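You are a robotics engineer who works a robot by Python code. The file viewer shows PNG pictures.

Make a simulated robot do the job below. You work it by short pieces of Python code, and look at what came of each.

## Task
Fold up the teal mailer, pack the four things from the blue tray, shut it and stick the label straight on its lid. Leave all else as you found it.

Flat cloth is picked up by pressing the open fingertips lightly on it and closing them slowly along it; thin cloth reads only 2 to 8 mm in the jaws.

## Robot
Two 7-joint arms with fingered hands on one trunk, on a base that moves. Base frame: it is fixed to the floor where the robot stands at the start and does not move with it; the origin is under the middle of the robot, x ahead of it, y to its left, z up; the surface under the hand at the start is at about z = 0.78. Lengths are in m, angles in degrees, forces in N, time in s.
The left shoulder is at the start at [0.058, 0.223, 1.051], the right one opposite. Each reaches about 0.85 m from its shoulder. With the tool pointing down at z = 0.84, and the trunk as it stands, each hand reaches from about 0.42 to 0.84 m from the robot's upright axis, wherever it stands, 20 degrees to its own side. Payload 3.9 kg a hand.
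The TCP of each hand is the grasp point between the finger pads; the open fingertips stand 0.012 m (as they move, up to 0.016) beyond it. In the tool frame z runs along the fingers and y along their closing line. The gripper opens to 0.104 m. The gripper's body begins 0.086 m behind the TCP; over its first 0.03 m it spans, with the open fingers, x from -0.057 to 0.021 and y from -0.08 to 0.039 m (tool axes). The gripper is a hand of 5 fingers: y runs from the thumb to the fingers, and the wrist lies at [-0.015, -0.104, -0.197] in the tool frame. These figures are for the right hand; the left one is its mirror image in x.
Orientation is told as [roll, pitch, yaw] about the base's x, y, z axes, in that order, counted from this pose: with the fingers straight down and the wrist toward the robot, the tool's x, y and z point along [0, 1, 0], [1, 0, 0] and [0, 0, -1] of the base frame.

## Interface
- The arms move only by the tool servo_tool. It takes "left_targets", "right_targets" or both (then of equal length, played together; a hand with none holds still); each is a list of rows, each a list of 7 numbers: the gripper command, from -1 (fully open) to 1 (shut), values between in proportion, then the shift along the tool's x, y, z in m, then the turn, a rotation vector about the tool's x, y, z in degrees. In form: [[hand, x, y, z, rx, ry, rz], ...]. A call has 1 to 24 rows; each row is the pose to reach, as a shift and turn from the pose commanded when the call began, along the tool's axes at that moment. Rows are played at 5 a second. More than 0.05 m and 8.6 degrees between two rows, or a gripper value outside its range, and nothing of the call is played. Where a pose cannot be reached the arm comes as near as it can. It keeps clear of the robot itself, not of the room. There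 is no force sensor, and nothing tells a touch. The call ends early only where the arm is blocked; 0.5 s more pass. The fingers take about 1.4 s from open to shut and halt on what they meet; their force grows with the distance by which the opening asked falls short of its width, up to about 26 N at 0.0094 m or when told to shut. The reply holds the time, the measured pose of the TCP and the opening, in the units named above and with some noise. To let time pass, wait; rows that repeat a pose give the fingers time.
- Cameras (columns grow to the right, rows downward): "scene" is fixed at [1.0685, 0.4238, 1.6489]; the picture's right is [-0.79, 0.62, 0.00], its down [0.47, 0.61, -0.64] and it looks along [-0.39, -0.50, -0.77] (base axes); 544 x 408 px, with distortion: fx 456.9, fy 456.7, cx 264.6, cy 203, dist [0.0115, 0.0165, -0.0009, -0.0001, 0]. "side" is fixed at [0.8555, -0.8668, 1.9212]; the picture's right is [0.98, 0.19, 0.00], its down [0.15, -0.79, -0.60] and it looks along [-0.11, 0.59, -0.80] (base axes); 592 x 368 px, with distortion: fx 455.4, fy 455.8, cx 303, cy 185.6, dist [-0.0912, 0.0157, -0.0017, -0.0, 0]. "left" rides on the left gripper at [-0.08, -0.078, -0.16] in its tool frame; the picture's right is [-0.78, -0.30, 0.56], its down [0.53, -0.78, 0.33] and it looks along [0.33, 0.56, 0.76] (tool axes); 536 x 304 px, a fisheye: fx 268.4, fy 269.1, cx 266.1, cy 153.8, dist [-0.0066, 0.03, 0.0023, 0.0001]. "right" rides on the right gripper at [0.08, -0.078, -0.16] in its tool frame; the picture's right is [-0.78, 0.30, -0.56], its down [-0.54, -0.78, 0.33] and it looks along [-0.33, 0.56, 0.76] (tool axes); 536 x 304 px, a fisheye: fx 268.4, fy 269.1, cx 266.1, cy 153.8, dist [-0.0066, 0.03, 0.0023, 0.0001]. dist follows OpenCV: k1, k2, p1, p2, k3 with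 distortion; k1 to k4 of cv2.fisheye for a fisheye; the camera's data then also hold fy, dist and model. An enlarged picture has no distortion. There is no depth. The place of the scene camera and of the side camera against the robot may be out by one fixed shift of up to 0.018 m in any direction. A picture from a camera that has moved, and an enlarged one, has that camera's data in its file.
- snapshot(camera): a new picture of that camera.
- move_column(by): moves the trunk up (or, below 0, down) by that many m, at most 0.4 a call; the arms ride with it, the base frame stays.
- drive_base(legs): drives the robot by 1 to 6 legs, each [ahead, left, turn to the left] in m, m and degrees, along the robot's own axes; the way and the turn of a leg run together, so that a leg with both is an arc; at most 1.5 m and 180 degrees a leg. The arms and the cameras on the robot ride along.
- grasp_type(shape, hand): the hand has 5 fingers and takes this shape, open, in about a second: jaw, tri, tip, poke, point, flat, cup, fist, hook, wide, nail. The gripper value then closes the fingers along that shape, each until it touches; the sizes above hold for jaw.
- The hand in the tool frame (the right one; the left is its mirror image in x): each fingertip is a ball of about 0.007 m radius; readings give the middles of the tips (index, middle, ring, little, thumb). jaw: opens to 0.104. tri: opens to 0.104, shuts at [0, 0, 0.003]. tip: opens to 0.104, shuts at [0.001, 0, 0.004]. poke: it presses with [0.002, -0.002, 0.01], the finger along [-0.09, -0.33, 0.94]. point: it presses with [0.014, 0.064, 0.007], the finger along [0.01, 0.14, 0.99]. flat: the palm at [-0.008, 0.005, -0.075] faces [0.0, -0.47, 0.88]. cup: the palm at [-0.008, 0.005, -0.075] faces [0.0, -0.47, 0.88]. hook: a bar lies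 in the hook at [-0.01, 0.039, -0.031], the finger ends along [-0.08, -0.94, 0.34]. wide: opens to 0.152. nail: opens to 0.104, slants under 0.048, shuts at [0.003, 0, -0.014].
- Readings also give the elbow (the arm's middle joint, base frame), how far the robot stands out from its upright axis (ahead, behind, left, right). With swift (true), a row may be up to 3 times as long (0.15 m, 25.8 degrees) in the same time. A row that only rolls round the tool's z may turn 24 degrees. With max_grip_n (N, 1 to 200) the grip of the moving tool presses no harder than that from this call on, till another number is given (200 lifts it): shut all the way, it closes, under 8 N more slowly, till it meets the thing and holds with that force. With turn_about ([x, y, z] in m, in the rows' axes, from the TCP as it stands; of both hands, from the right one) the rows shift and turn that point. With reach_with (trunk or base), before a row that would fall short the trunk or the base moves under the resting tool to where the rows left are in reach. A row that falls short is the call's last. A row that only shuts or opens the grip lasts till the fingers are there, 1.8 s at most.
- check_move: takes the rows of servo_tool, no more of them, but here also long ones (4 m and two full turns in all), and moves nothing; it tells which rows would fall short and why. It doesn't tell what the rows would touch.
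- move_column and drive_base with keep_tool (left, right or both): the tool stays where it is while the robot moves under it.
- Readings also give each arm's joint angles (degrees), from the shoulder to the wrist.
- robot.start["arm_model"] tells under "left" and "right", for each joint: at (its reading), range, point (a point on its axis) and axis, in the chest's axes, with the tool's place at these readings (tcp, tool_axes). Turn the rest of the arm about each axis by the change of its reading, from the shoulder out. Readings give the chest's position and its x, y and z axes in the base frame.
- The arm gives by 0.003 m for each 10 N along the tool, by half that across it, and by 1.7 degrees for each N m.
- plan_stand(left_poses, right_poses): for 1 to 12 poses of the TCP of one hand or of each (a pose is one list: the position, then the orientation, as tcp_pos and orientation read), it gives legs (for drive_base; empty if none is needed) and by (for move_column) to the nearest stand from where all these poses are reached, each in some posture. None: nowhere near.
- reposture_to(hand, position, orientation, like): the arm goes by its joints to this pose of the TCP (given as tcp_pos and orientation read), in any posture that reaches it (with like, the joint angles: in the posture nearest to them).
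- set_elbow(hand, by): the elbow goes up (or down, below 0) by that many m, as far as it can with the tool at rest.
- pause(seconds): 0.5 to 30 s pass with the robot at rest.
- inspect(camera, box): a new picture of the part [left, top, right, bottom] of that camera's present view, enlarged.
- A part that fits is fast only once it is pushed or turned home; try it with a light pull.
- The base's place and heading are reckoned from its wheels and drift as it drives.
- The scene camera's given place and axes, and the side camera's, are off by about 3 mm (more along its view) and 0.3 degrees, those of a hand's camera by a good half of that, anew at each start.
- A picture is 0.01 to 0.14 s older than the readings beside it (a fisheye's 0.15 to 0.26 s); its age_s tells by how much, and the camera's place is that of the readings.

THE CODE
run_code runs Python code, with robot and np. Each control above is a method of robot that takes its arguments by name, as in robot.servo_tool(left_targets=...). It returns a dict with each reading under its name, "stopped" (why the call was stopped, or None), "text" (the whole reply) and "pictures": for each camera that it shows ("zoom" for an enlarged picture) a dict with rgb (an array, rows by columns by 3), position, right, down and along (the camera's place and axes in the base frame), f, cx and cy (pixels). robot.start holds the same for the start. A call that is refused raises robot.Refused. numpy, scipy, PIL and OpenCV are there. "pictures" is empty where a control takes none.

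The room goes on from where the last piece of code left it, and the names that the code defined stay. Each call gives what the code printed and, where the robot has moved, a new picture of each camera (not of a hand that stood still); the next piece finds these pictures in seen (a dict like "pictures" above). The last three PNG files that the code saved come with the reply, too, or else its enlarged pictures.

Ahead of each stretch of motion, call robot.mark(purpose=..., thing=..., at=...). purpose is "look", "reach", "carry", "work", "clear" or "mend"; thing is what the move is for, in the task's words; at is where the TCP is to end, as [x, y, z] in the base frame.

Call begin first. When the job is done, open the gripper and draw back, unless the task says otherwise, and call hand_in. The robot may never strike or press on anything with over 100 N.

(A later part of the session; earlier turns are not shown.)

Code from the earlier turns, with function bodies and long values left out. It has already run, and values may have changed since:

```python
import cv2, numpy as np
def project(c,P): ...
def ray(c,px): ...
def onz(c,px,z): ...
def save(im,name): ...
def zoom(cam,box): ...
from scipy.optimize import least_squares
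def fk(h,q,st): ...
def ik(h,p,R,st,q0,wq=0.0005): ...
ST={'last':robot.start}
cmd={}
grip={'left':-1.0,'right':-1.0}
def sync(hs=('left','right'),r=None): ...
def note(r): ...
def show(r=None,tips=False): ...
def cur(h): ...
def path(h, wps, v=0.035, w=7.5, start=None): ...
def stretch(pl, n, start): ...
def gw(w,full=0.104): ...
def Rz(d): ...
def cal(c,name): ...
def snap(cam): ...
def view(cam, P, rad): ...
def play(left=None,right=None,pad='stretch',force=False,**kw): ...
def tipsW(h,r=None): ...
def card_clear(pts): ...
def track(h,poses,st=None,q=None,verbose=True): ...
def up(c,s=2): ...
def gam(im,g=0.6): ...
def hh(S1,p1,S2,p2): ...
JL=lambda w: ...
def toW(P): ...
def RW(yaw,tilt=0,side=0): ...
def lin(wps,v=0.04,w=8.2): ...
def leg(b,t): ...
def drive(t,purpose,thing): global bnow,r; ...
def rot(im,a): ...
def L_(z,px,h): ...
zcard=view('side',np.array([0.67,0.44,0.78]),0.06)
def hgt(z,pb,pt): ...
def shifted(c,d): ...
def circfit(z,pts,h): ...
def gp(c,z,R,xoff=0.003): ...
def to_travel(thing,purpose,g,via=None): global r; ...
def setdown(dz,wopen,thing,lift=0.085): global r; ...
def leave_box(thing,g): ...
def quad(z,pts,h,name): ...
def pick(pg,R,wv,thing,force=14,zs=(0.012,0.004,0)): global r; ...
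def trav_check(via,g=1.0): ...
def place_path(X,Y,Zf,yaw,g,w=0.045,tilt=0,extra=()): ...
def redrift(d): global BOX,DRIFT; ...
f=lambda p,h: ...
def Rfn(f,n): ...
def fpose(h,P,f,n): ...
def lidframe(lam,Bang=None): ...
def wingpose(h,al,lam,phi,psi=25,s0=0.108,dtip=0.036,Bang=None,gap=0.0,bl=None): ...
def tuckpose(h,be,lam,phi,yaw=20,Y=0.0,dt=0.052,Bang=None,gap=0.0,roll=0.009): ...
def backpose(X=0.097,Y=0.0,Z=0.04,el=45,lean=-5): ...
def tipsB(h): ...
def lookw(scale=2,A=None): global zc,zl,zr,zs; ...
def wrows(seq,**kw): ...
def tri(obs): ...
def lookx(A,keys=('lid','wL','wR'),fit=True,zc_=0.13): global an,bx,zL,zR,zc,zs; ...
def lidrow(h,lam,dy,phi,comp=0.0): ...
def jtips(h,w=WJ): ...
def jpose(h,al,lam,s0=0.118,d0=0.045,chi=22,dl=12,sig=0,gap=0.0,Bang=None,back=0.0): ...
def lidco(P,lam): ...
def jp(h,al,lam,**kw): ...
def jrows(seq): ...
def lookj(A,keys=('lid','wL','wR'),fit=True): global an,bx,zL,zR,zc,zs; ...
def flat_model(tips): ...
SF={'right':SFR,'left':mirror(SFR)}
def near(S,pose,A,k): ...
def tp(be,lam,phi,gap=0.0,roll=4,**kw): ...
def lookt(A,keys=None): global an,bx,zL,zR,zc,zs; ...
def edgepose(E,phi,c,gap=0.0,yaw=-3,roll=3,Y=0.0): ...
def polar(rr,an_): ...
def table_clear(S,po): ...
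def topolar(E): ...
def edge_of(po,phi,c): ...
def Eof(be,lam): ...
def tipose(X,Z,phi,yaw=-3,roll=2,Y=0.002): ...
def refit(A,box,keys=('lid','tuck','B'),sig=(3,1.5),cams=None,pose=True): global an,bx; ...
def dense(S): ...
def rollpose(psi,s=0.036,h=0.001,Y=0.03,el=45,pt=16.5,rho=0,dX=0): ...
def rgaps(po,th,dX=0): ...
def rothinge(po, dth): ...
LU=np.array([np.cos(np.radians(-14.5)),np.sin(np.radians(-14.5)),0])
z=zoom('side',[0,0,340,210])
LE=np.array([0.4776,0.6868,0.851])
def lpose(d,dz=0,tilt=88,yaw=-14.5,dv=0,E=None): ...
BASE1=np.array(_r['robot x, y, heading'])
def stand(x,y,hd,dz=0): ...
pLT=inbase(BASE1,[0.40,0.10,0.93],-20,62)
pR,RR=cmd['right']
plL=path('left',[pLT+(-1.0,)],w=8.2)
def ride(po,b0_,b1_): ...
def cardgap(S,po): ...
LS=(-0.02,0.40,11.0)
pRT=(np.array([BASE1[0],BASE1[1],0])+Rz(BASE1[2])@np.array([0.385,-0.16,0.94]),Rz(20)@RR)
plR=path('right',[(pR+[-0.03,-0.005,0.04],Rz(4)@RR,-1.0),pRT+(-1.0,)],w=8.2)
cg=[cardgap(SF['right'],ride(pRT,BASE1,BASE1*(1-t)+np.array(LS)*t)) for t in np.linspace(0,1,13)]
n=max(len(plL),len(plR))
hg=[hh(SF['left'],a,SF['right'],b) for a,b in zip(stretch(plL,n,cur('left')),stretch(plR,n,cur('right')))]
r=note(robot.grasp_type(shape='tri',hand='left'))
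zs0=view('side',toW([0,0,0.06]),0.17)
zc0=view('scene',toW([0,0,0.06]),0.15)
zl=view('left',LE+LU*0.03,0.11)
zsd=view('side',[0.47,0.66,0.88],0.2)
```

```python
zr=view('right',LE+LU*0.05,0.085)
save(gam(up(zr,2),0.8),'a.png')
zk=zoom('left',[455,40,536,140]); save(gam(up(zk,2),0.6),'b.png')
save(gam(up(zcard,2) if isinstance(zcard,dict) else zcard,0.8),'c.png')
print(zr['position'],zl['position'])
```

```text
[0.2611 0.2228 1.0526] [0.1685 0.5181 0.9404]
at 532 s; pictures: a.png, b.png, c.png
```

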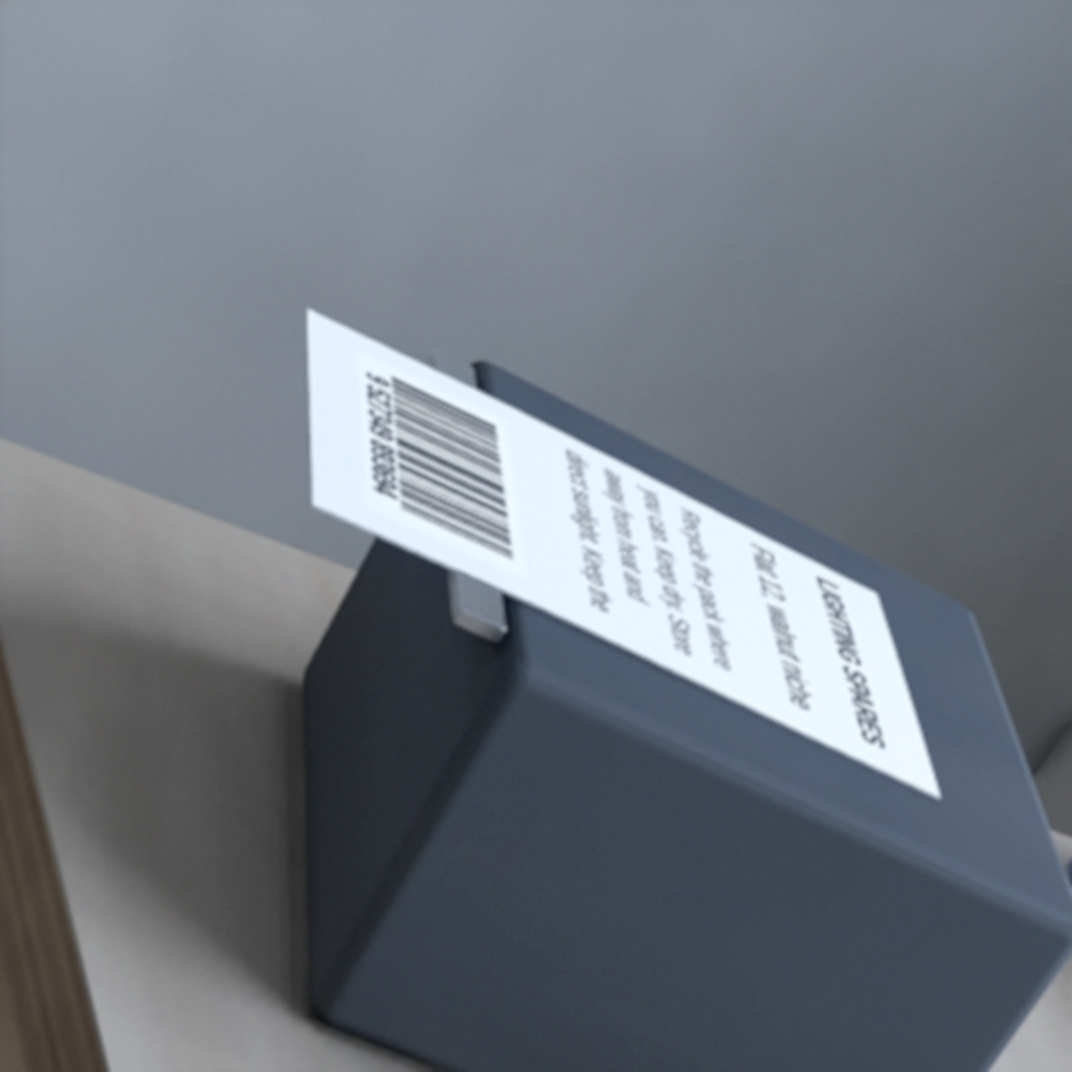

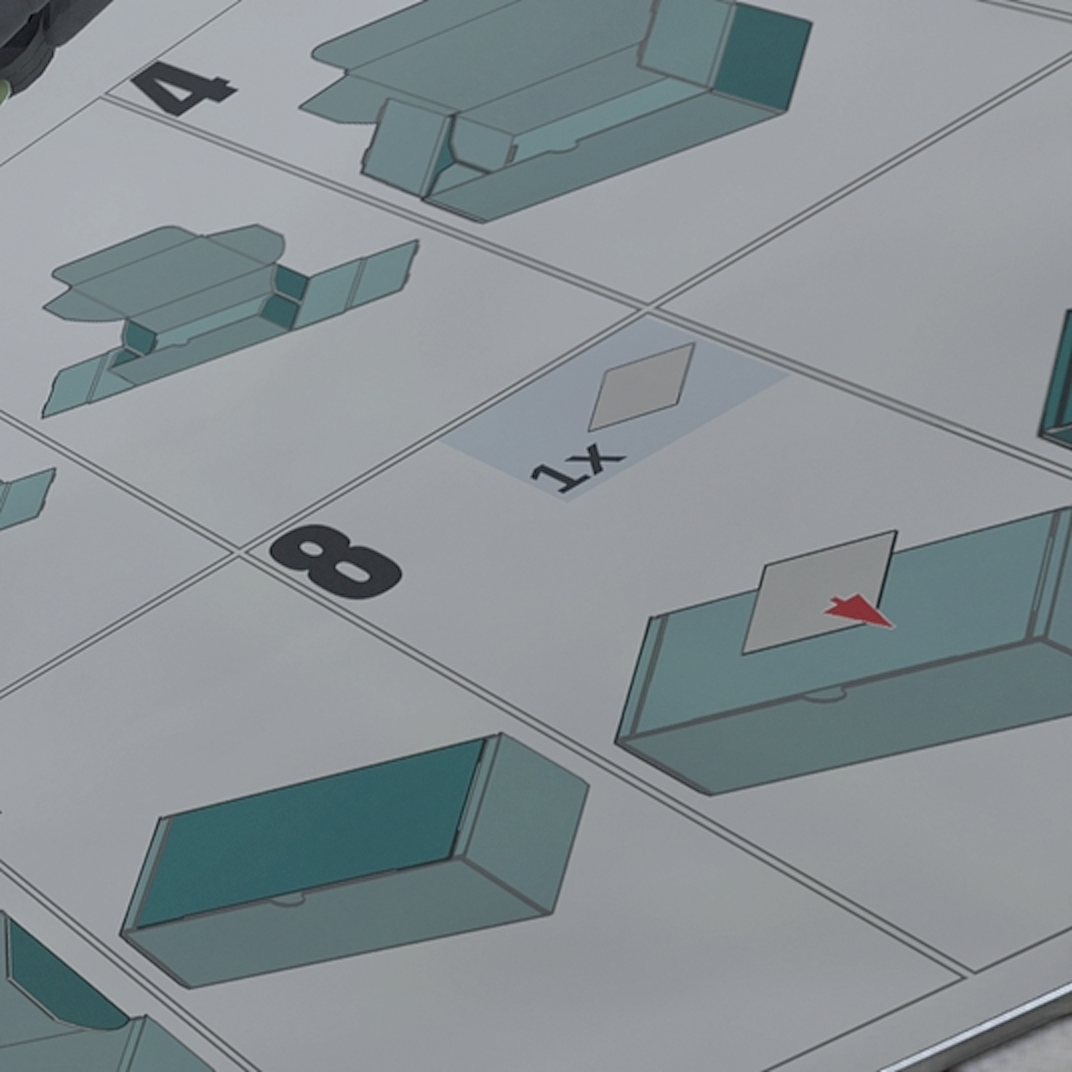

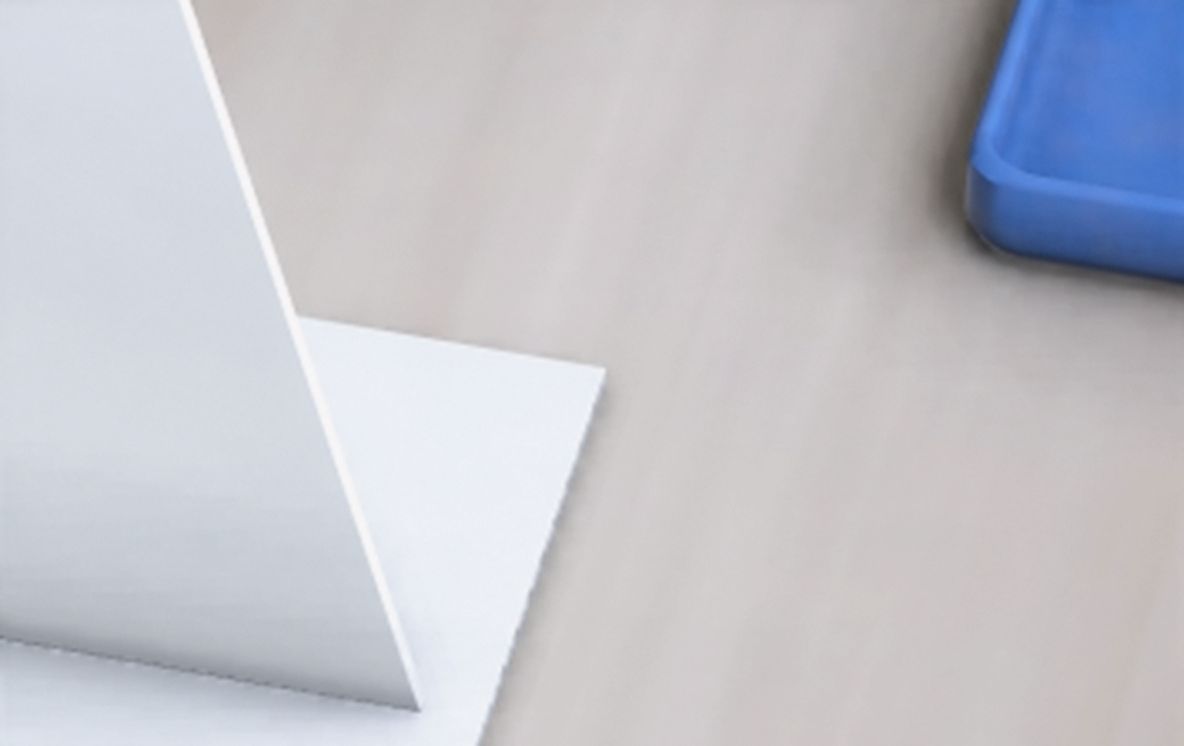

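```python
LW,LL=0.077,0.115
def lcorn(x,W=None,L=None):
    W=W or LW; L=L or LL; Q=Rz(x[3]); E=np.array(x[:3])
    return np.array([E+Q@np.array(v) for v in ([0,W/2,0],[0,-W/2,0],[L,W/2,0],[L,-W/2,0])])
obs=[(zr,0,(307,308)),(zr,1,(314,504)),(zr,2,(876,591)),(zr,3,(941,798)),(zl,0,(329,887)),(zl,3,(776,523))]
def res(x):
    C=lcorn(x,x[4],x[5]); return np.concatenate([(np.array(project(c,C[i]))-np.array(u)/2)/c['f']*1000*np.linalg.norm(C[i]-c['position']) for c,i,u in obs])
s=least_squares(res,[*LE,-14.5,LW,LL]); print(s.x.round(4),res(s.x).round(1))
s2=least_squares(lambda x:res([x[0],x[1],0.851,x[2],x[3],x[4]]),[*LE[:2],-14.5,LW,LL]); print(s2.x.round(4),s2.fun.round(1))
print(tri([(zr,np.array((307,308))/2),(zl,np.array((329,887))/2)]),tri([(zr,np.array((941,798))/2),(zl,np.array((776,523))/2)]))
print('block foot',tri([(zr,np.array((318,1022))/2),(zl,np.array((932,972))/2)]))
```

```text
[  0.4772   0.6885   0.8579 -13.6942   0.075    0.1132] [-0.2  0.3  0.3  0.  -0.5  0.7 -0.   0.  -0.6 -0.3 -0.3 -0.5]
[  0.484    0.6972 -14.4098   0.0771   0.1146] [ 1.5  4.5  1.   3.8 -0.   4.7 -0.4  3.7 -2.1  7.3 -0.9  6.8]
[0.4861 0.7246 0.8579] [0.5786 0.6254 0.8576]
block foot [0.4965 0.6251 0.784 ]
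at 532 s; pictures: none, as the robot has not moved
```

```python
LE=np.array([0.478,0.689,0.856]); LYAW=-14.2
LU=np.array([np.cos(np.radians(LYAW)),np.sin(np.radians(LYAW)),0]); LV=np.array([-LU[1],LU[0],0])
wps=[lpose(-0.085,0.035,76,yaw=-12.5,dv=-0.04)+(gw(0.07),),lpose(-0.05,0.008,84,yaw=LYAW,dv=-0.006)+(gw(0.05),),lpose(-0.03,0,87,yaw=LYAW)+(gw(0.04),0.02)]
pl=path('left',wps,w=8.2); print(len(pl),[table_clear(JL(0.06),q) for q in pl],[cardgap(JL(0.08),q) for q in pl]); track('left',pl[1::2]+pl[-1:])
robot.mark(purpose='reach',thing='label',at=[float(x) for x in pl[-1][0]])
r=play(left=pl); show(r,tips=True)
zl=view('left',LE,0.07); zr=view('right',LE+LU*0.02,0.10); zsd=view('side',LE,0.12)
save(gam(up(zl,2),0.7),'a.png'); save(gam(up(zr,2),0.8),'b.png'); save(gam(up(zsd,2),0.8),'c.png')
```

```text
8 [142, 128, 115, 101, 75, 50, 41, 33] [219, 228, 240, 254, 253, 255, 253, 251]
  e 0.000 0.0 [ 39.  61. -89. 126.  99.  63. -57.] elb [0.02 0.92 1.  ] wr [0.15 0.68 0.89] card 0.363
  e 0.000 0.0 [ 41.  63. -91. 112.  84.  67. -36.] elb [0.02 0.92 1.01] wr [0.18 0.73 0.84] card 0.372
  e 0.000 0.0 [ 42.  54. -92.  91.  76.  75. -22.] elb [0.05 0.9  0.98] wr [0.23 0.76 0.78] card 0.354
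  e 0.000 0.0 [ 43.  49. -91.  83.  75.  78. -18.] elb [0.07 0.88 0.97] wr [0.26 0.76 0.76] card 0.339
  e 0.000 0.0 [ 43.  49. -91.  83.  75.  78. -18.] elb [0.07 0.88 0.97] wr [0.26 0.76 0.76] card 0.339
TEXT: ['stopped in row 6 (left hand): the arm was blocked; the commanded pose is now the measured one']
t 533.2 stopped stopped in row 6 (left hand): the arm was blocked; the commanded pose is now the measured one base [-0.0181, 0.4026, 10.4] chest [-0.0301, 0.4007, 1.1485]
  left [0.3845 0.6622 0.8922] [-1.5, -75.6, -11.0] w 0.0496 d(mm) [0. 0. 0.] da 0.0 q [ 37  62 -87 113  84  65 -38] elb [0.01 0.92 1.  ]
  right [0.3895 0.3139 0.9371] [6.8, -27.2, 57.9] w 0.0 d(mm) [-0.4  0.8 -2.2] da 0.0 q [ 21  73 -29 132  80 -29  -3] elb [ 0.15 -0.11  1.05]
Traceback (most recent call last):
  File "code345", line 6, in <module>
    r=play(left=pl); show(r,tips=True)
  File "code15", line 23, in play
    sync(list(P)); show(); raise RuntimeError('call ended early: %s'%r['stopped'])
                           ^^^^^^^^^^^^^^^^^^^^^^^^^^^^^^^^^^^^^^^^^^^^^^^^^^^^^^^
RuntimeError: call ended early: stopped in row 6 (left hand): the arm was blocked; the commanded pose is now the measured one
at 533 s; pictures: scene, left, side
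```

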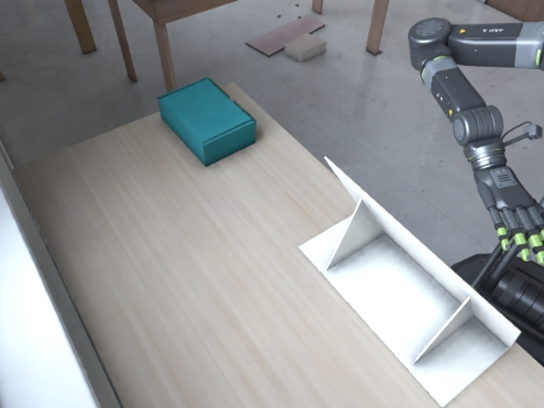

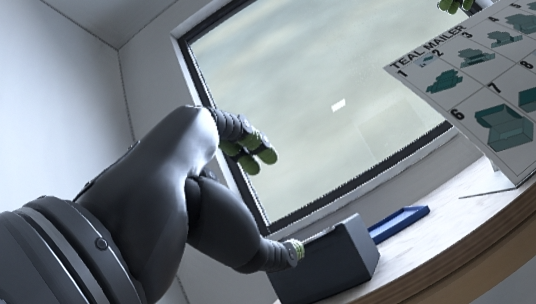

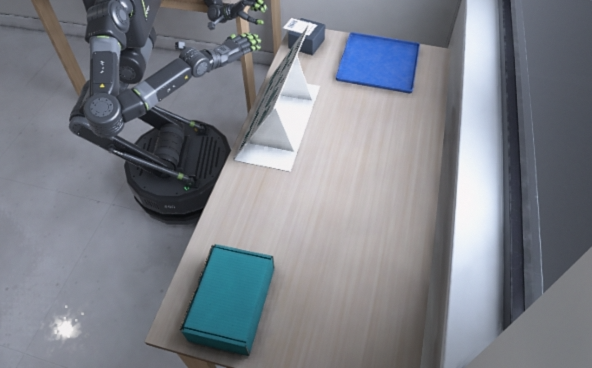

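```python
cr=snap('right'); z1=zoom('right',[0,0,200,200]); z2=cal(zoom('side',[130,0,290,100]),'side')
save(gam(up(z1,2),0.7),'a.png'); save(gam(up(z2,2),0.7),'b.png'); save(gam(up(cr,2),0.7),'c.png')
r=ST['last']; p,R,pts=fk('left',r['left_joint angles'],r) if len(fk('left',r['left_joint angles'],r))==3 else (None,None,None); print(np.round(pts,3))
```

```text
[[-0.02   0.561  1.146]
 [-0.033  0.63   1.146]
 [-0.024  0.72   1.108]
 [ 0.01   0.922  1.004]
 [ 0.067  0.869  0.943]
 [ 0.175  0.727  0.841]
 [ 0.224  0.716  0.862]]
at 533 s; pictures: a.png, b.png, c.png
```

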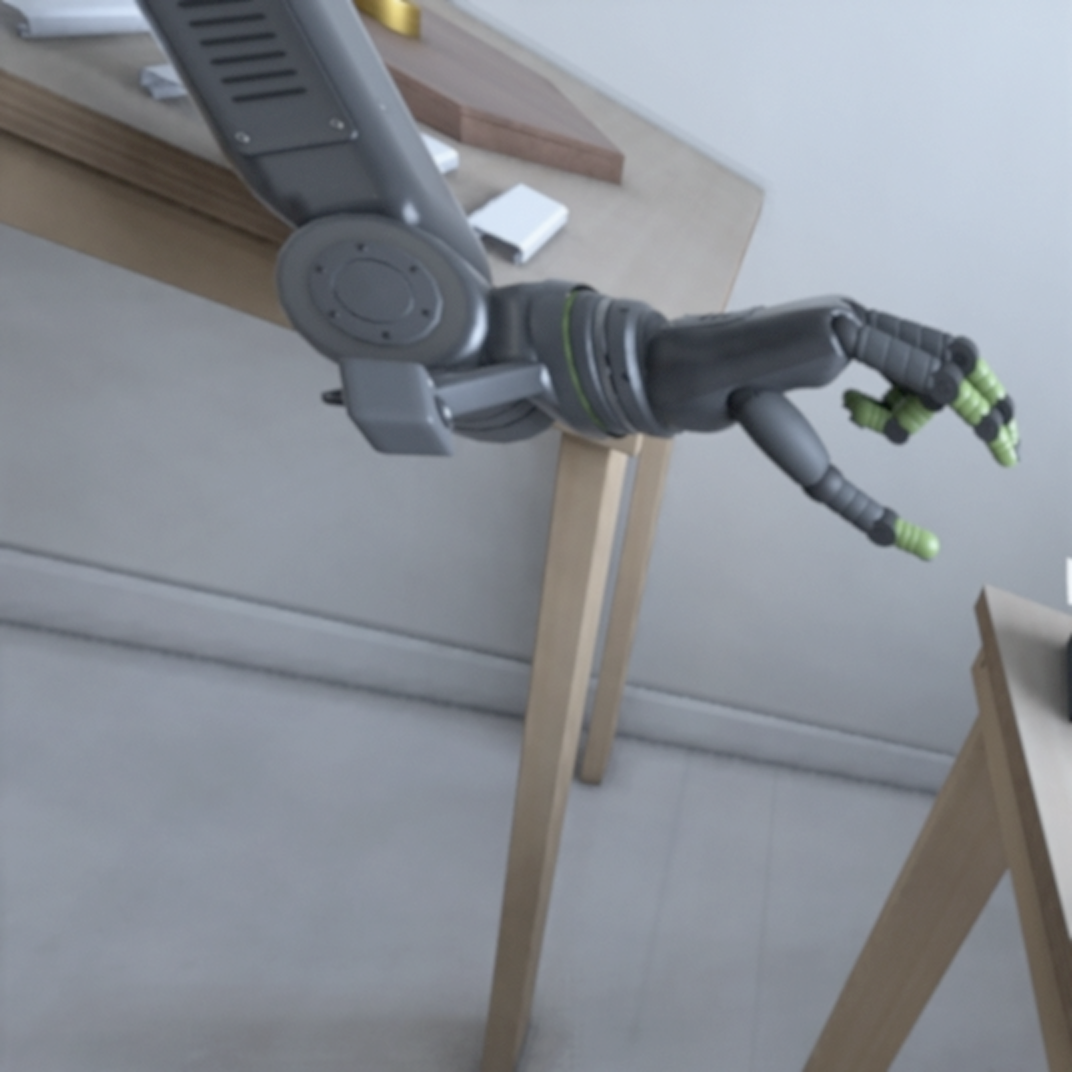

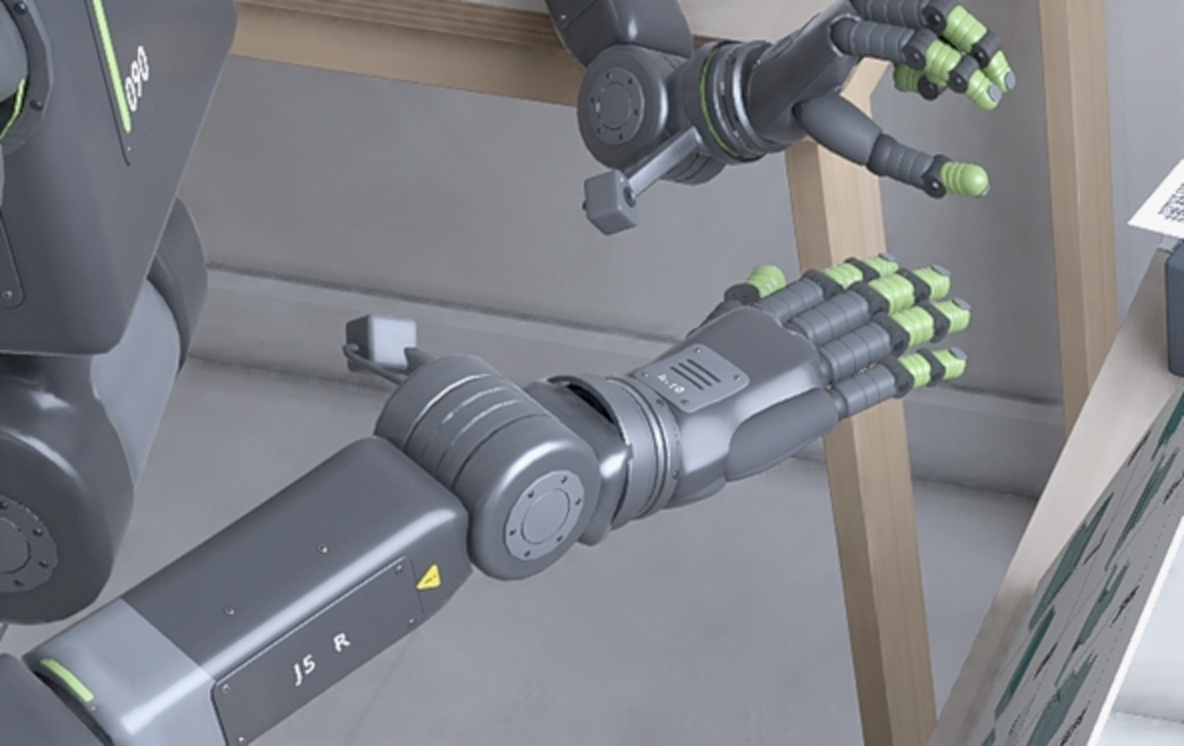

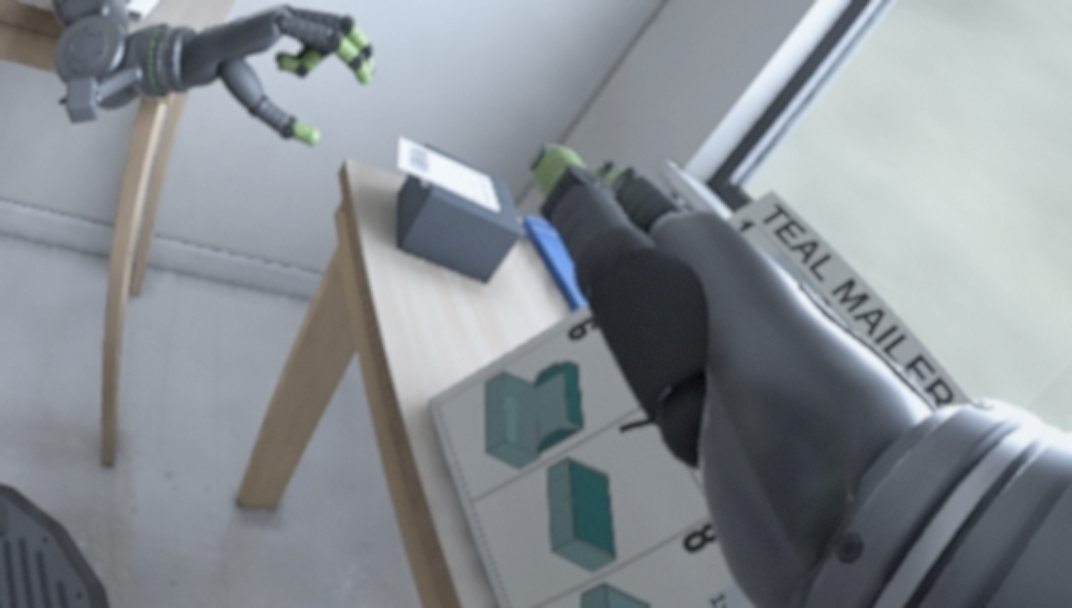

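```python
print(z['rgb'].shape,z['position'],z['f'])
zN=cal(z,'side')
def plane(c,a,b):
    o,v1=ray(c,np.array(a)/2); o,v2=ray(c,np.array(b)/2); n=np.cross(v1,v2); return n/np.linalg.norm(n),o
n1,o1=plane(z1,(0,70),(225,170))
o,v=ray(zN,np.array((861,50))/2); t=(n1@(o1-o))/(n1@v); NC=o+t*v; print('corner',NC)
o,v=ray(zN,np.array((300,3))/2); t=(n1@(o1-o))/(n1@v); print('edge pt',o+t*v,onz(zN,np.array((300,3))/2,NC[2]))
print(onz(z1,np.array((0,70))/2,NC[2]),onz(z1,np.array((225,170))/2,NC[2]),onz(z1,np.array((765,190))/2,NC[2]),onz(z1,np.array((725,305))/2,NC[2]))
print('foot',onz(cr,np.array((108,463))/2,0),onz(z1,np.array((592,783))/2,0))
print('bars',[onz(z1,np.array(u)/2,NC[2]+0.005).round(3).tolist() for u in ((520,258),(450,170),(155,95))],[onz(zN,np.array(u)/2,NC[2]+0.005).round(3).tolist() for u in ((800,17),(765,12),(728,7))])
```

```text
(373, 592, 3) [ 0.8555 -0.8667  1.9212] 754.1
corner [0.276  0.8265 0.8377]
edge pt [-0.4045  0.6951  0.9018] [-0.4841  0.7936  0.8377]
[0.0264 0.8446 0.8377] [0.0854 0.8403 0.8377] [0.3042 1.5648 0.8377] [0.2772 1.0094 0.8377]
foot [0.2224 0.8396 0.    ] [0.2502 1.3391 0.    ]
bars [[0.179, 0.888, 0.843], [0.132, 0.994, 0.843], [0.054, 0.885, 0.843]] [[0.18, 0.878, 0.843], [0.131, 0.881, 0.843], [0.08, 0.883, 0.843]]
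at 533 s; pictures: none, as the robot has not moved
```

```python
def ntab(pts):
    P=np.vstack([np.linspace(pts[2],pts[3],8),np.linspace(pts[3],pts[5],14),np.linspace(pts[5],pts[6],4)])
    d=np.c_[np.maximum(P[:,0]-0.28,0),np.maximum(0.822-P[:,1],0),np.maximum(P[:,2]-0.845,0)]
    return int(1000*np.linalg.norm(d,axis=1).min())
def trk(poses,st,q):
    out=[]
    for po in poses:
        q,e,a,pts=ik('left',po[0],po[1],st,np.array(q,float)); print('  e %.3f %.1f'%(e,a),q.round(0),'elb',pts[3].round(2),'wr',pts[5].round(2),'card %.3f'%card_clear(pts),'ntab',ntab(pts))
    return q
r=ST['last']; q0=r['left_joint angles']; bN=np.array(r['robot x, y, heading'])
print('now',ntab(fk('left',q0,r)[2])); trk([pl[3],pl[4],pl[5]],r,q0)
for b in ((0.0,0.27,10),(0.02,0.25,15),(0.0,0.22,10)):
    for hy in (3,):
        print(b,hy); s0=ride(cmd['left'],bN,b)
        trk([s0,lpose(-0.085,0.03,78,yaw=hy-5,dv=-0.08),lpose(-0.05,0.008,84,yaw=hy,dv=-0.02),lpose(-0.03,0,87,yaw=hy,dv=-0.01),lpose(0.009,0,87,yaw=hy),lpose(-0.06,0.04,80,yaw=hy,dv=-0.02)],stand(*b),q0)
        print('   right card gap',cardgap(SF['right'],ride(cmd['right'],bN,b)))
```

```text
now 57
  e 0.000 0.0 [ 37.  62. -87. 112.  83.  66. -37.] elb [0.01 0.92 1.  ] wr [0.18 0.73 0.84] card 0.372 ntab 53
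  e 0.000 0.0 [ 38.  58. -87. 102.  78.  69. -29.] elb [0.03 0.91 0.99] wr [0.2  0.75 0.81] card 0.361 ntab 31
  e 0.000 0.0 [ 39.  53. -87.  91.  74.  73. -21.] elb [0.04 0.9  0.98] wr [0.23 0.76 0.78] card 0.354 ntab 13
(0.0, 0.27, 10) 3
  e 0.000 0.0 [ 37.  62. -87. 113.  84.  65. -38.] elb [0.03 0.79 1.  ] wr [0.2  0.59 0.84] card 0.274 ntab 143
  e 0.000 0.0 [ 32.  70. -87. 109.  85.  77. -33.] elb [-0.    0.8   1.03] wr [0.16 0.65 0.82] card 0.334 ntab 124
  e 0.000 0.0 [ 34.  61. -84.  91.  85.  81. -25.] elb [0.03 0.79 1.  ] wr [0.22 0.69 0.78] card 0.307 ntab 96
  e 0.000 0.0 [ 36.  56. -84.  82.  83.  83. -21.] elb [0.05 0.77 0.98] wr [0.24 0.69 0.76] card 0.293 ntab 93
  e 0.000 0.0 [ 39.  52. -83.  75.  84.  79. -19.] elb [0.07 0.76 0.97] wr [0.28 0.69 0.76] card 0.267 ntab 98
  e 0.000 0.0 [ 36.  69. -85. 102.  89.  76. -29.] elb [0.01 0.8  1.03] wr [0.2  0.69 0.83] card 0.323 ntab 108
   right card gap 80
(0.02, 0.25, 15) 3
  e 0.000 0.0 [ 37.  62. -87. 113.  84.  65. -38.] elb [0.01 0.77 1.  ] wr [0.19 0.59 0.84] card 0.279 ntab 153
  e 0.000 0.0 [ 35.  69. -87. 107.  82.  74. -28.] elb [-0.02  0.78  1.03] wr [0.16 0.65 0.82] card 0.334 ntab 132
  e 0.000 0.0 [ 37.  60. -85.  88.  81.  78. -21.] elb [0.02 0.76 0.99] wr [0.22 0.69 0.78] card 0.307 ntab 105
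  e 0.000 0.0 [ 38.  54. -84.  80.  80.  80. -17.] elb [0.04 0.75 0.98] wr [0.24 0.69 0.76] card 0.293 ntab 104
  e 0.000 0.0 [ 41.  49. -84.  73.  80.  77. -15.] elb [0.07 0.74 0.97] wr [0.28 0.69 0.76] card 0.267 ntab 109
  e 0.000 0.0 [ 39.  67. -85.  99.  86.  73. -25.] elb [-0.    0.78  1.03] wr [0.2  0.69 0.83] card 0.323 ntab 114
   right card gap 59
(0.0, 0.22, 10) 3
  e 0.000 0.0 [ 37.  62. -87. 113.  84.  65. -38.] elb [0.03 0.74 1.  ] wr [0.2  0.54 0.84] card 0.254 ntab 175
  e 0.000 0.0 [ 34.  74. -87. 104.  84.  78. -23.] elb [-0.01  0.76  1.05] wr [0.16 0.65 0.82] card 0.334 ntab 143
  e 0.000 0.0 [ 36.  64. -84.  84.  84.  81. -16.] elb [0.03 0.74 1.01] wr [0.22 0.69 0.78] card 0.307 ntab 116
  e 0.000 0.0 [ 37.  58. -84.  76.  83.  83. -13.] elb [0.05 0.73 0.99] wr [0.24 0.69 0.76] card 0.293 ntab 115
  e 0.000 0.0 [ 41.  53. -83.  68.  83.  80. -10.] elb [0.07 0.71 0.98] wr [0.28 0.69 0.76] card 0.267 ntab 121
  e 0.000 0.0 [ 38.  72. -85.  95.  88.  76. -20.] elb [0.   0.76 1.05] wr [0.2  0.69 0.83] card 0.323 ntab 122
   right card gap 78
at 533 s; pictures: none, as the robot has not moved
```

```python
drive((0.0,0.22,10),'mend','label')
HY=3.0
wps=[lpose(-0.075,0.025,80,yaw=HY-4,dv=-0.06)+(gw(0.05),),lpose(-0.048,0.007,85,yaw=HY,dv=-0.02)+(gw(0.044),),lpose(-0.03,0,87,yaw=HY,dv=-0.009)+(gw(0.04),0.02)]
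pl=path('left',wps,w=8.2); print(len(pl),[table_clear(JL(0.06),q) for q in pl],[cardgap(JL(0.08),q) for q in pl]); trk(pl[1::2]+pl[-1:],r,r['left_joint angles'])
robot.mark(purpose='reach',thing='label',at=[float(x) for x in pl[-1][0]])
r=play(left=pl); show(r,tips=True); print(ntab(fk('left',r['left_joint angles'],r)[2]))
zl=view('left',LE,0.07); zr=view('right',LE+LU*0.02,0.10); zsd=view('side',LE,0.12)
save(gam(up(zl,2),0.7),'a.png'); save(gam(up(zr,2),0.8),'b.png'); save(gam(up(zsd,2),0.8),'c.png')
```

```text
leg [-0.015 -0.183 -0.4  ]
t 535.2 stopped None base [0.0019, 0.2197, 10.2] chest [-0.0112, 0.2173, 1.1486]
  left [0.4053 0.4781 0.8925] [-1.5, -75.4, -11.3] w 0.048 d(mm) [0. 0. 0.] da 0.0 q [ 37  62 -87 113  84  65 -38] elb [0.03 0.74 1.  ]
  right [0.4081 0.1298 0.9384] [6.8, -27.1, 57.6] w 0.0 d(mm) [0. 0. 0.] da 0.0 q [ 21  73 -29 132  80 -29  -3] elb [ 0.17 -0.29  1.05]
9 [84, 85, 85, 86, 88, 68, 49, 41, 33] [120, 143, 169, 197, 227, 233, 241, 236, 228]
  e 0.000 0.0 [ 36.  67. -86. 108.  83.  71. -31.] elb [0.01 0.75 1.02] wr [0.19 0.59 0.83] card 0.280 ntab 168
  e 0.000 0.0 [ 35.  70. -86. 102.  83.  76. -24.] elb [0.   0.75 1.04] wr [0.18 0.64 0.82] card 0.310 ntab 147
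  e 0.000 0.0 [ 35.  67. -85.  91.  83.  80. -18.] elb [0.01 0.75 1.02] wr [0.2  0.68 0.79] card 0.315 ntab 123
  e 0.000 0.0 [ 36.  60. -84.  79.  83.  82. -14.] elb [0.04 0.73 1.  ] wr [0.23 0.69 0.77] card 0.299 ntab 116
  e 0.000 0.0 [ 37.  58. -83.  75.  82.  83. -13.] elb [0.05 0.73 0.99] wr [0.24 0.69 0.76] card 0.293 ntab 115
t 537.5 stopped None base [0.0019, 0.2197, 10.2] chest [-0.0108, 0.2198, 1.1481]
  left [0.4485 0.6911 0.8558] [-0.3, -87.4, 3.3] w 0.0404 d(mm) [ 1.8  3.5 -0.2] da 0.4 q [ 35  58 -81  74  81  82 -12] elb [0.05 0.73 0.99]
    tips [[-0.0084, 0.0269, 0.004], [0.0085, 0.0272, 0.0035], [0.0243, -0.0067, -0.0546], [0.0368, -0.0083, -0.0618], [-0.0002, -0.0277, 0.0031]]
  right [0.41   0.1329 0.9379] [6.8, -27.1, 57.6] w 0.0 d(mm) [ 1.9  3.1 -0.5] da 0.0 q [ 21  73 -29 132  80 -29  -3] elb [ 0.17 -0.29  1.05]
    tips [[0.0102, 0.0962, -0.0243], [-0.011, 0.1057, -0.0195], [-0.0336, 0.0965, -0.024], [-0.0548, 0.075, -0.0364], [0.0403, 0.0562, -0.0468]]
111
at 538 s; pictures: scene, right, left, side, a.png, b.png, c.png
```

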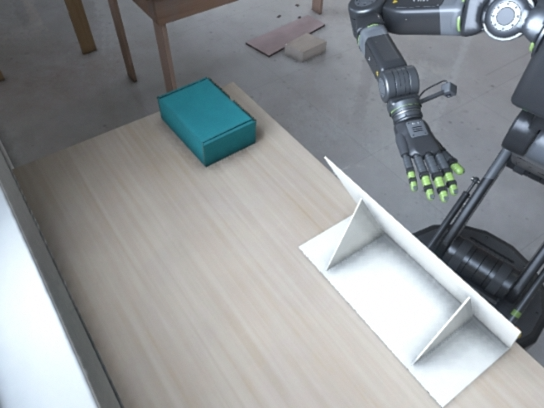

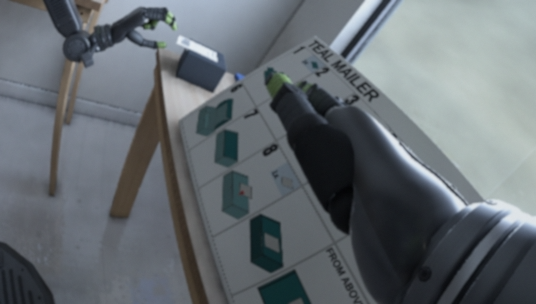

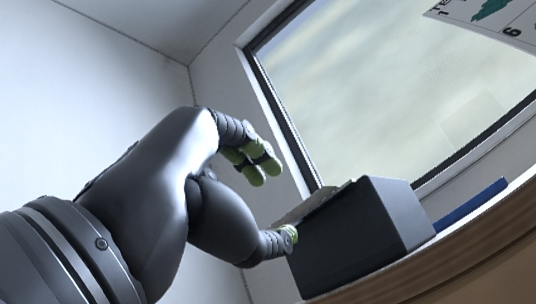

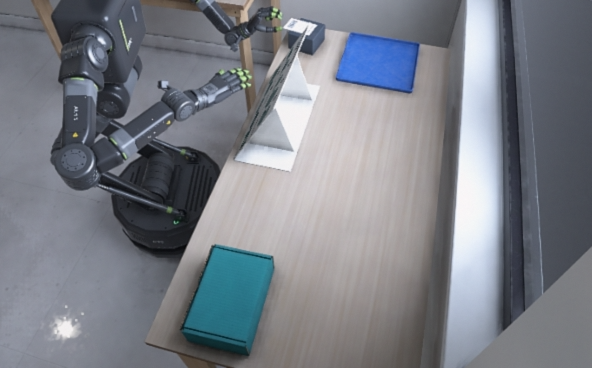

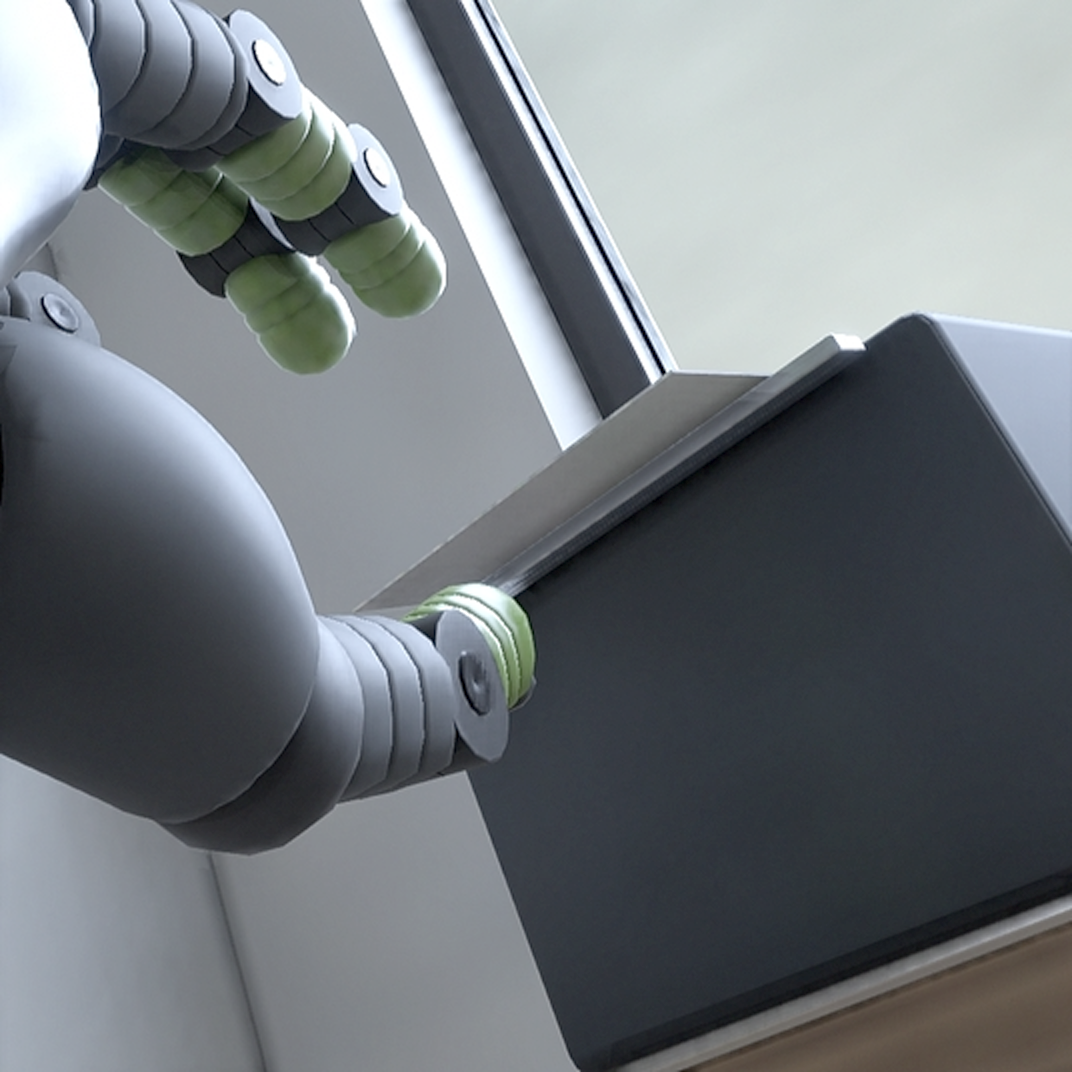

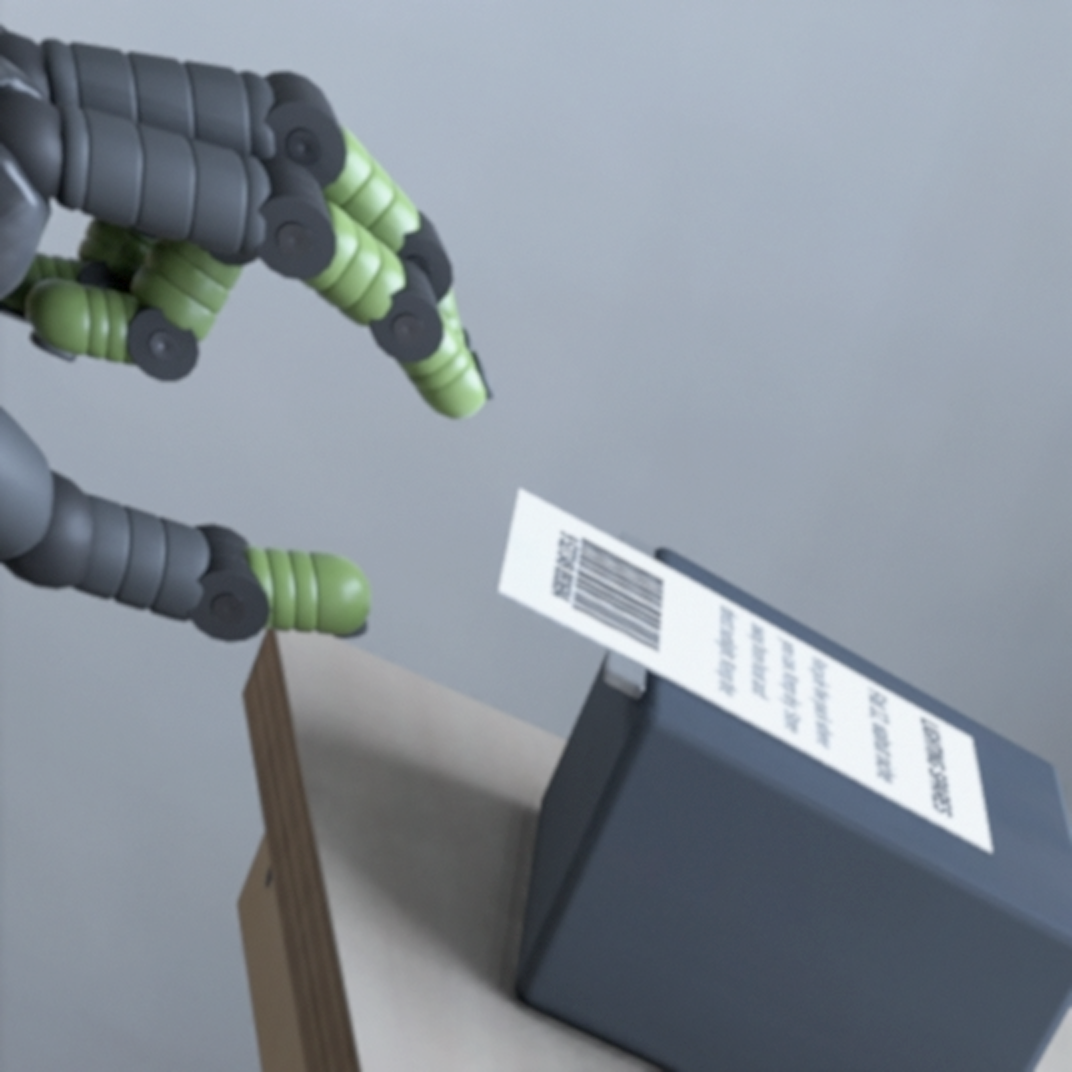

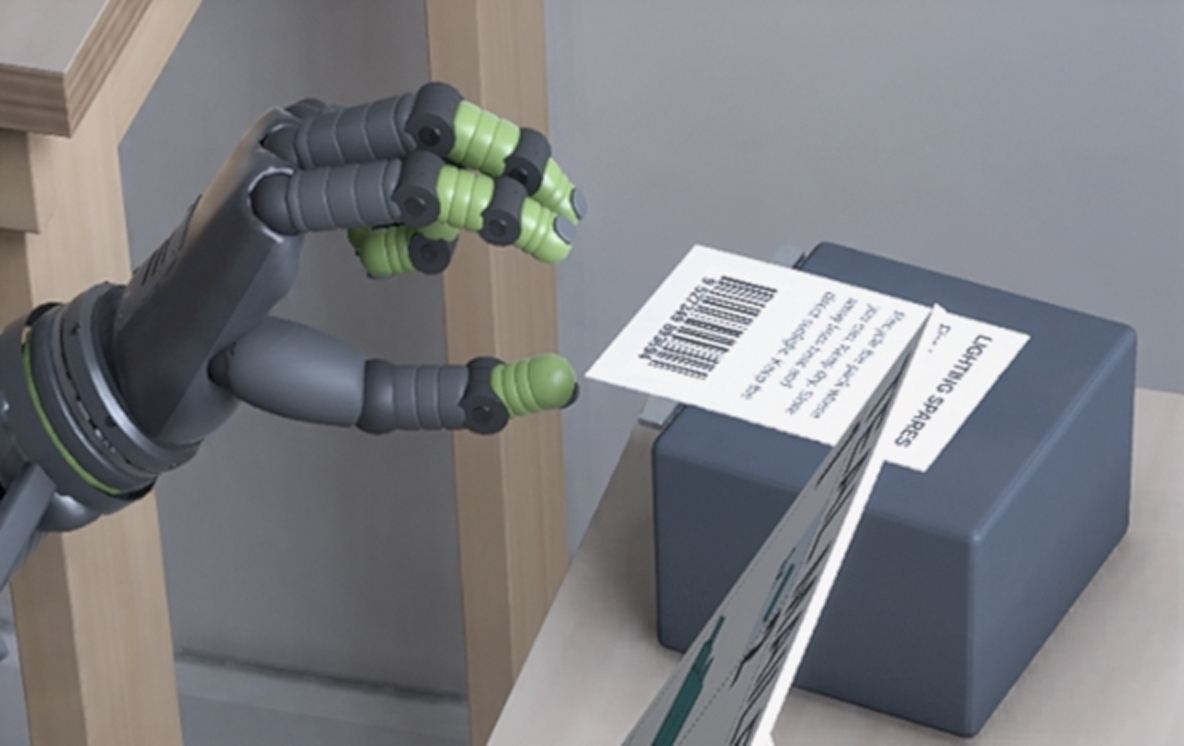

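```python
T=tipsW('left'); print(np.round(T,4))
off={}
for nm,c,ob in (('zl',zl,((0,(398,272)),(1,(305,328)))),('zr',zr,((4,(335,595)),(0,(455,388)))),('zsd',zsd,((4,(549,381)),(0,(550,238))))):
    d=np.array([np.array(u)-np.array(project(c,T[i]))*2 for i,u in ob]); print(nm,d.round(1),'mm/px',round(np.linalg.norm(T[0]-c['position'])/c['f']*500,3)); off[nm]=d.mean(0)
obs=[(zl,1,(670,371),'zl'),(zl,0,(353,610),'zl'),(zr,0,(520,488),'zr'),(zr,1,(499,589),'zr'),(zr,2,(973,739),'zr'),(zr,3,(993,852),'zr'),(zsd,0,(696,245),'zsd'),(zsd,1,(586,377),'zsd'),(zsd,2,(1030,336),'zsd'),(zsd,3,(926,471),'zsd')]
def res(x):
    C=lcorn(x,x[4],x[5]); return np.concatenate([(np.array(project(c,C[i]))-(np.array(u)-off[k])/2)/c['f']*1000*np.linalg.norm(C[i]-c['position']) for c,i,u,k in obs])
s=least_squares(res,[*LE,-14.5,LW,LL]); print(s.x.round(4),res(s.x).round(1))
```

```text
[[0.4541 0.683  0.8825]
 [0.4528 0.6998 0.8828]
 [0.3925 0.7125 0.8516]
 [0.3845 0.7246 0.8503]
 [0.4503 0.691  0.828 ]]
zl [[13.7 -6.5]
 [13.4 -7.2]] mm/px 0.143
zr [[ 7.3 -9.9]
 [10.7 -2.6]] mm/px 0.247
zsd [[ 49.6 -19.6]
 [ 52.8 -22.8]] mm/px 0.326
[  0.4793   0.6946   0.8547 -14.1243   0.0755   0.1145] [ 0.4 -0.1 -0.4  0.6  0.2  0.8  0.3  0.7  0.2  0.8  0.3  0.9 -0.6 -0.6 -0.2 -1.3 -0.7 -0.5 -0.4 -0.9]
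at 538 s; pictures: none, as the robot has not moved
```

```python
LE=s.x[:3].copy(); LYAW=float(s.x[3]); LW,LL=0.0755,0.1145
LU=np.array([np.cos(np.radians(LYAW)),np.sin(np.radians(LYAW)),0]); LV=np.array([-LU[1],LU[0],0])
sync()
G=lpose(0.009,0.0,87.5,yaw=HY)
pl=path('left',[lpose(-0.008,0,87.5,yaw=HY,dv=-0.003)+(gw(0.032),),G+(gw(0.02),0.009)],w=8.2); print(len(pl),[table_clear(JL(0.04),q) for q in pl])
robot.mark(purpose='reach',thing='label',at=[float(x) for x in G[0]])
r=play(left=pl+[G+(1.0,)],max_grip_n=12); show(r,tips=True)
zl=view('left',LE,0.06); zr=view('right',LE+LU*0.03,0.09); zsd=view('side',LE+LU*0.03,0.10)
save(gam(up(zl,2),0.7),'a.png'); save(gam(up(zr,2),0.8),'b.png'); save(gam(up(zsd,2),0.8),'c.png')
```

```text
3 [29, 28, 26]
t 540.1 stopped None base [0.0019, 0.2197, 10.2] chest [-0.0111, 0.2194, 1.1479]
  left [0.4875 0.6919 0.8547] [-0.6, -87.4, 3.7] w 0.0 d(mm) [-0.5 -0.6 -0. ] da 0.1 q [ 40  53 -82  67  82  80  -9] elb [0.07 0.71 0.98]
    tips [[-0.0088, 0.0042, 0.0049], [0.0086, 0.0053, 0.0047], [0.0252, -0.0071, -0.0576], [0.0357, -0.0076, -0.0637], [0.0011, -0.007, 0.0031]]
  right [0.4097 0.1326 0.938 ] [6.8, -27.1, 57.6] w 0.0 d(mm) [-0.3 -0.3  0.1] da 0.0 q [ 21  73 -29 132  80 -29  -3] elb [ 0.17 -0.29  1.05]
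    tips [[0.0102, 0.0962, -0.0243], [-0.011, 0.1057, -0.0195], [-0.0336, 0.0965, -0.024], [-0.0548, 0.075, -0.0364], [0.0403, 0.0562, -0.0468]]
at 540 s; pictures: scene, left, side, a.png, b.png, c.png
```

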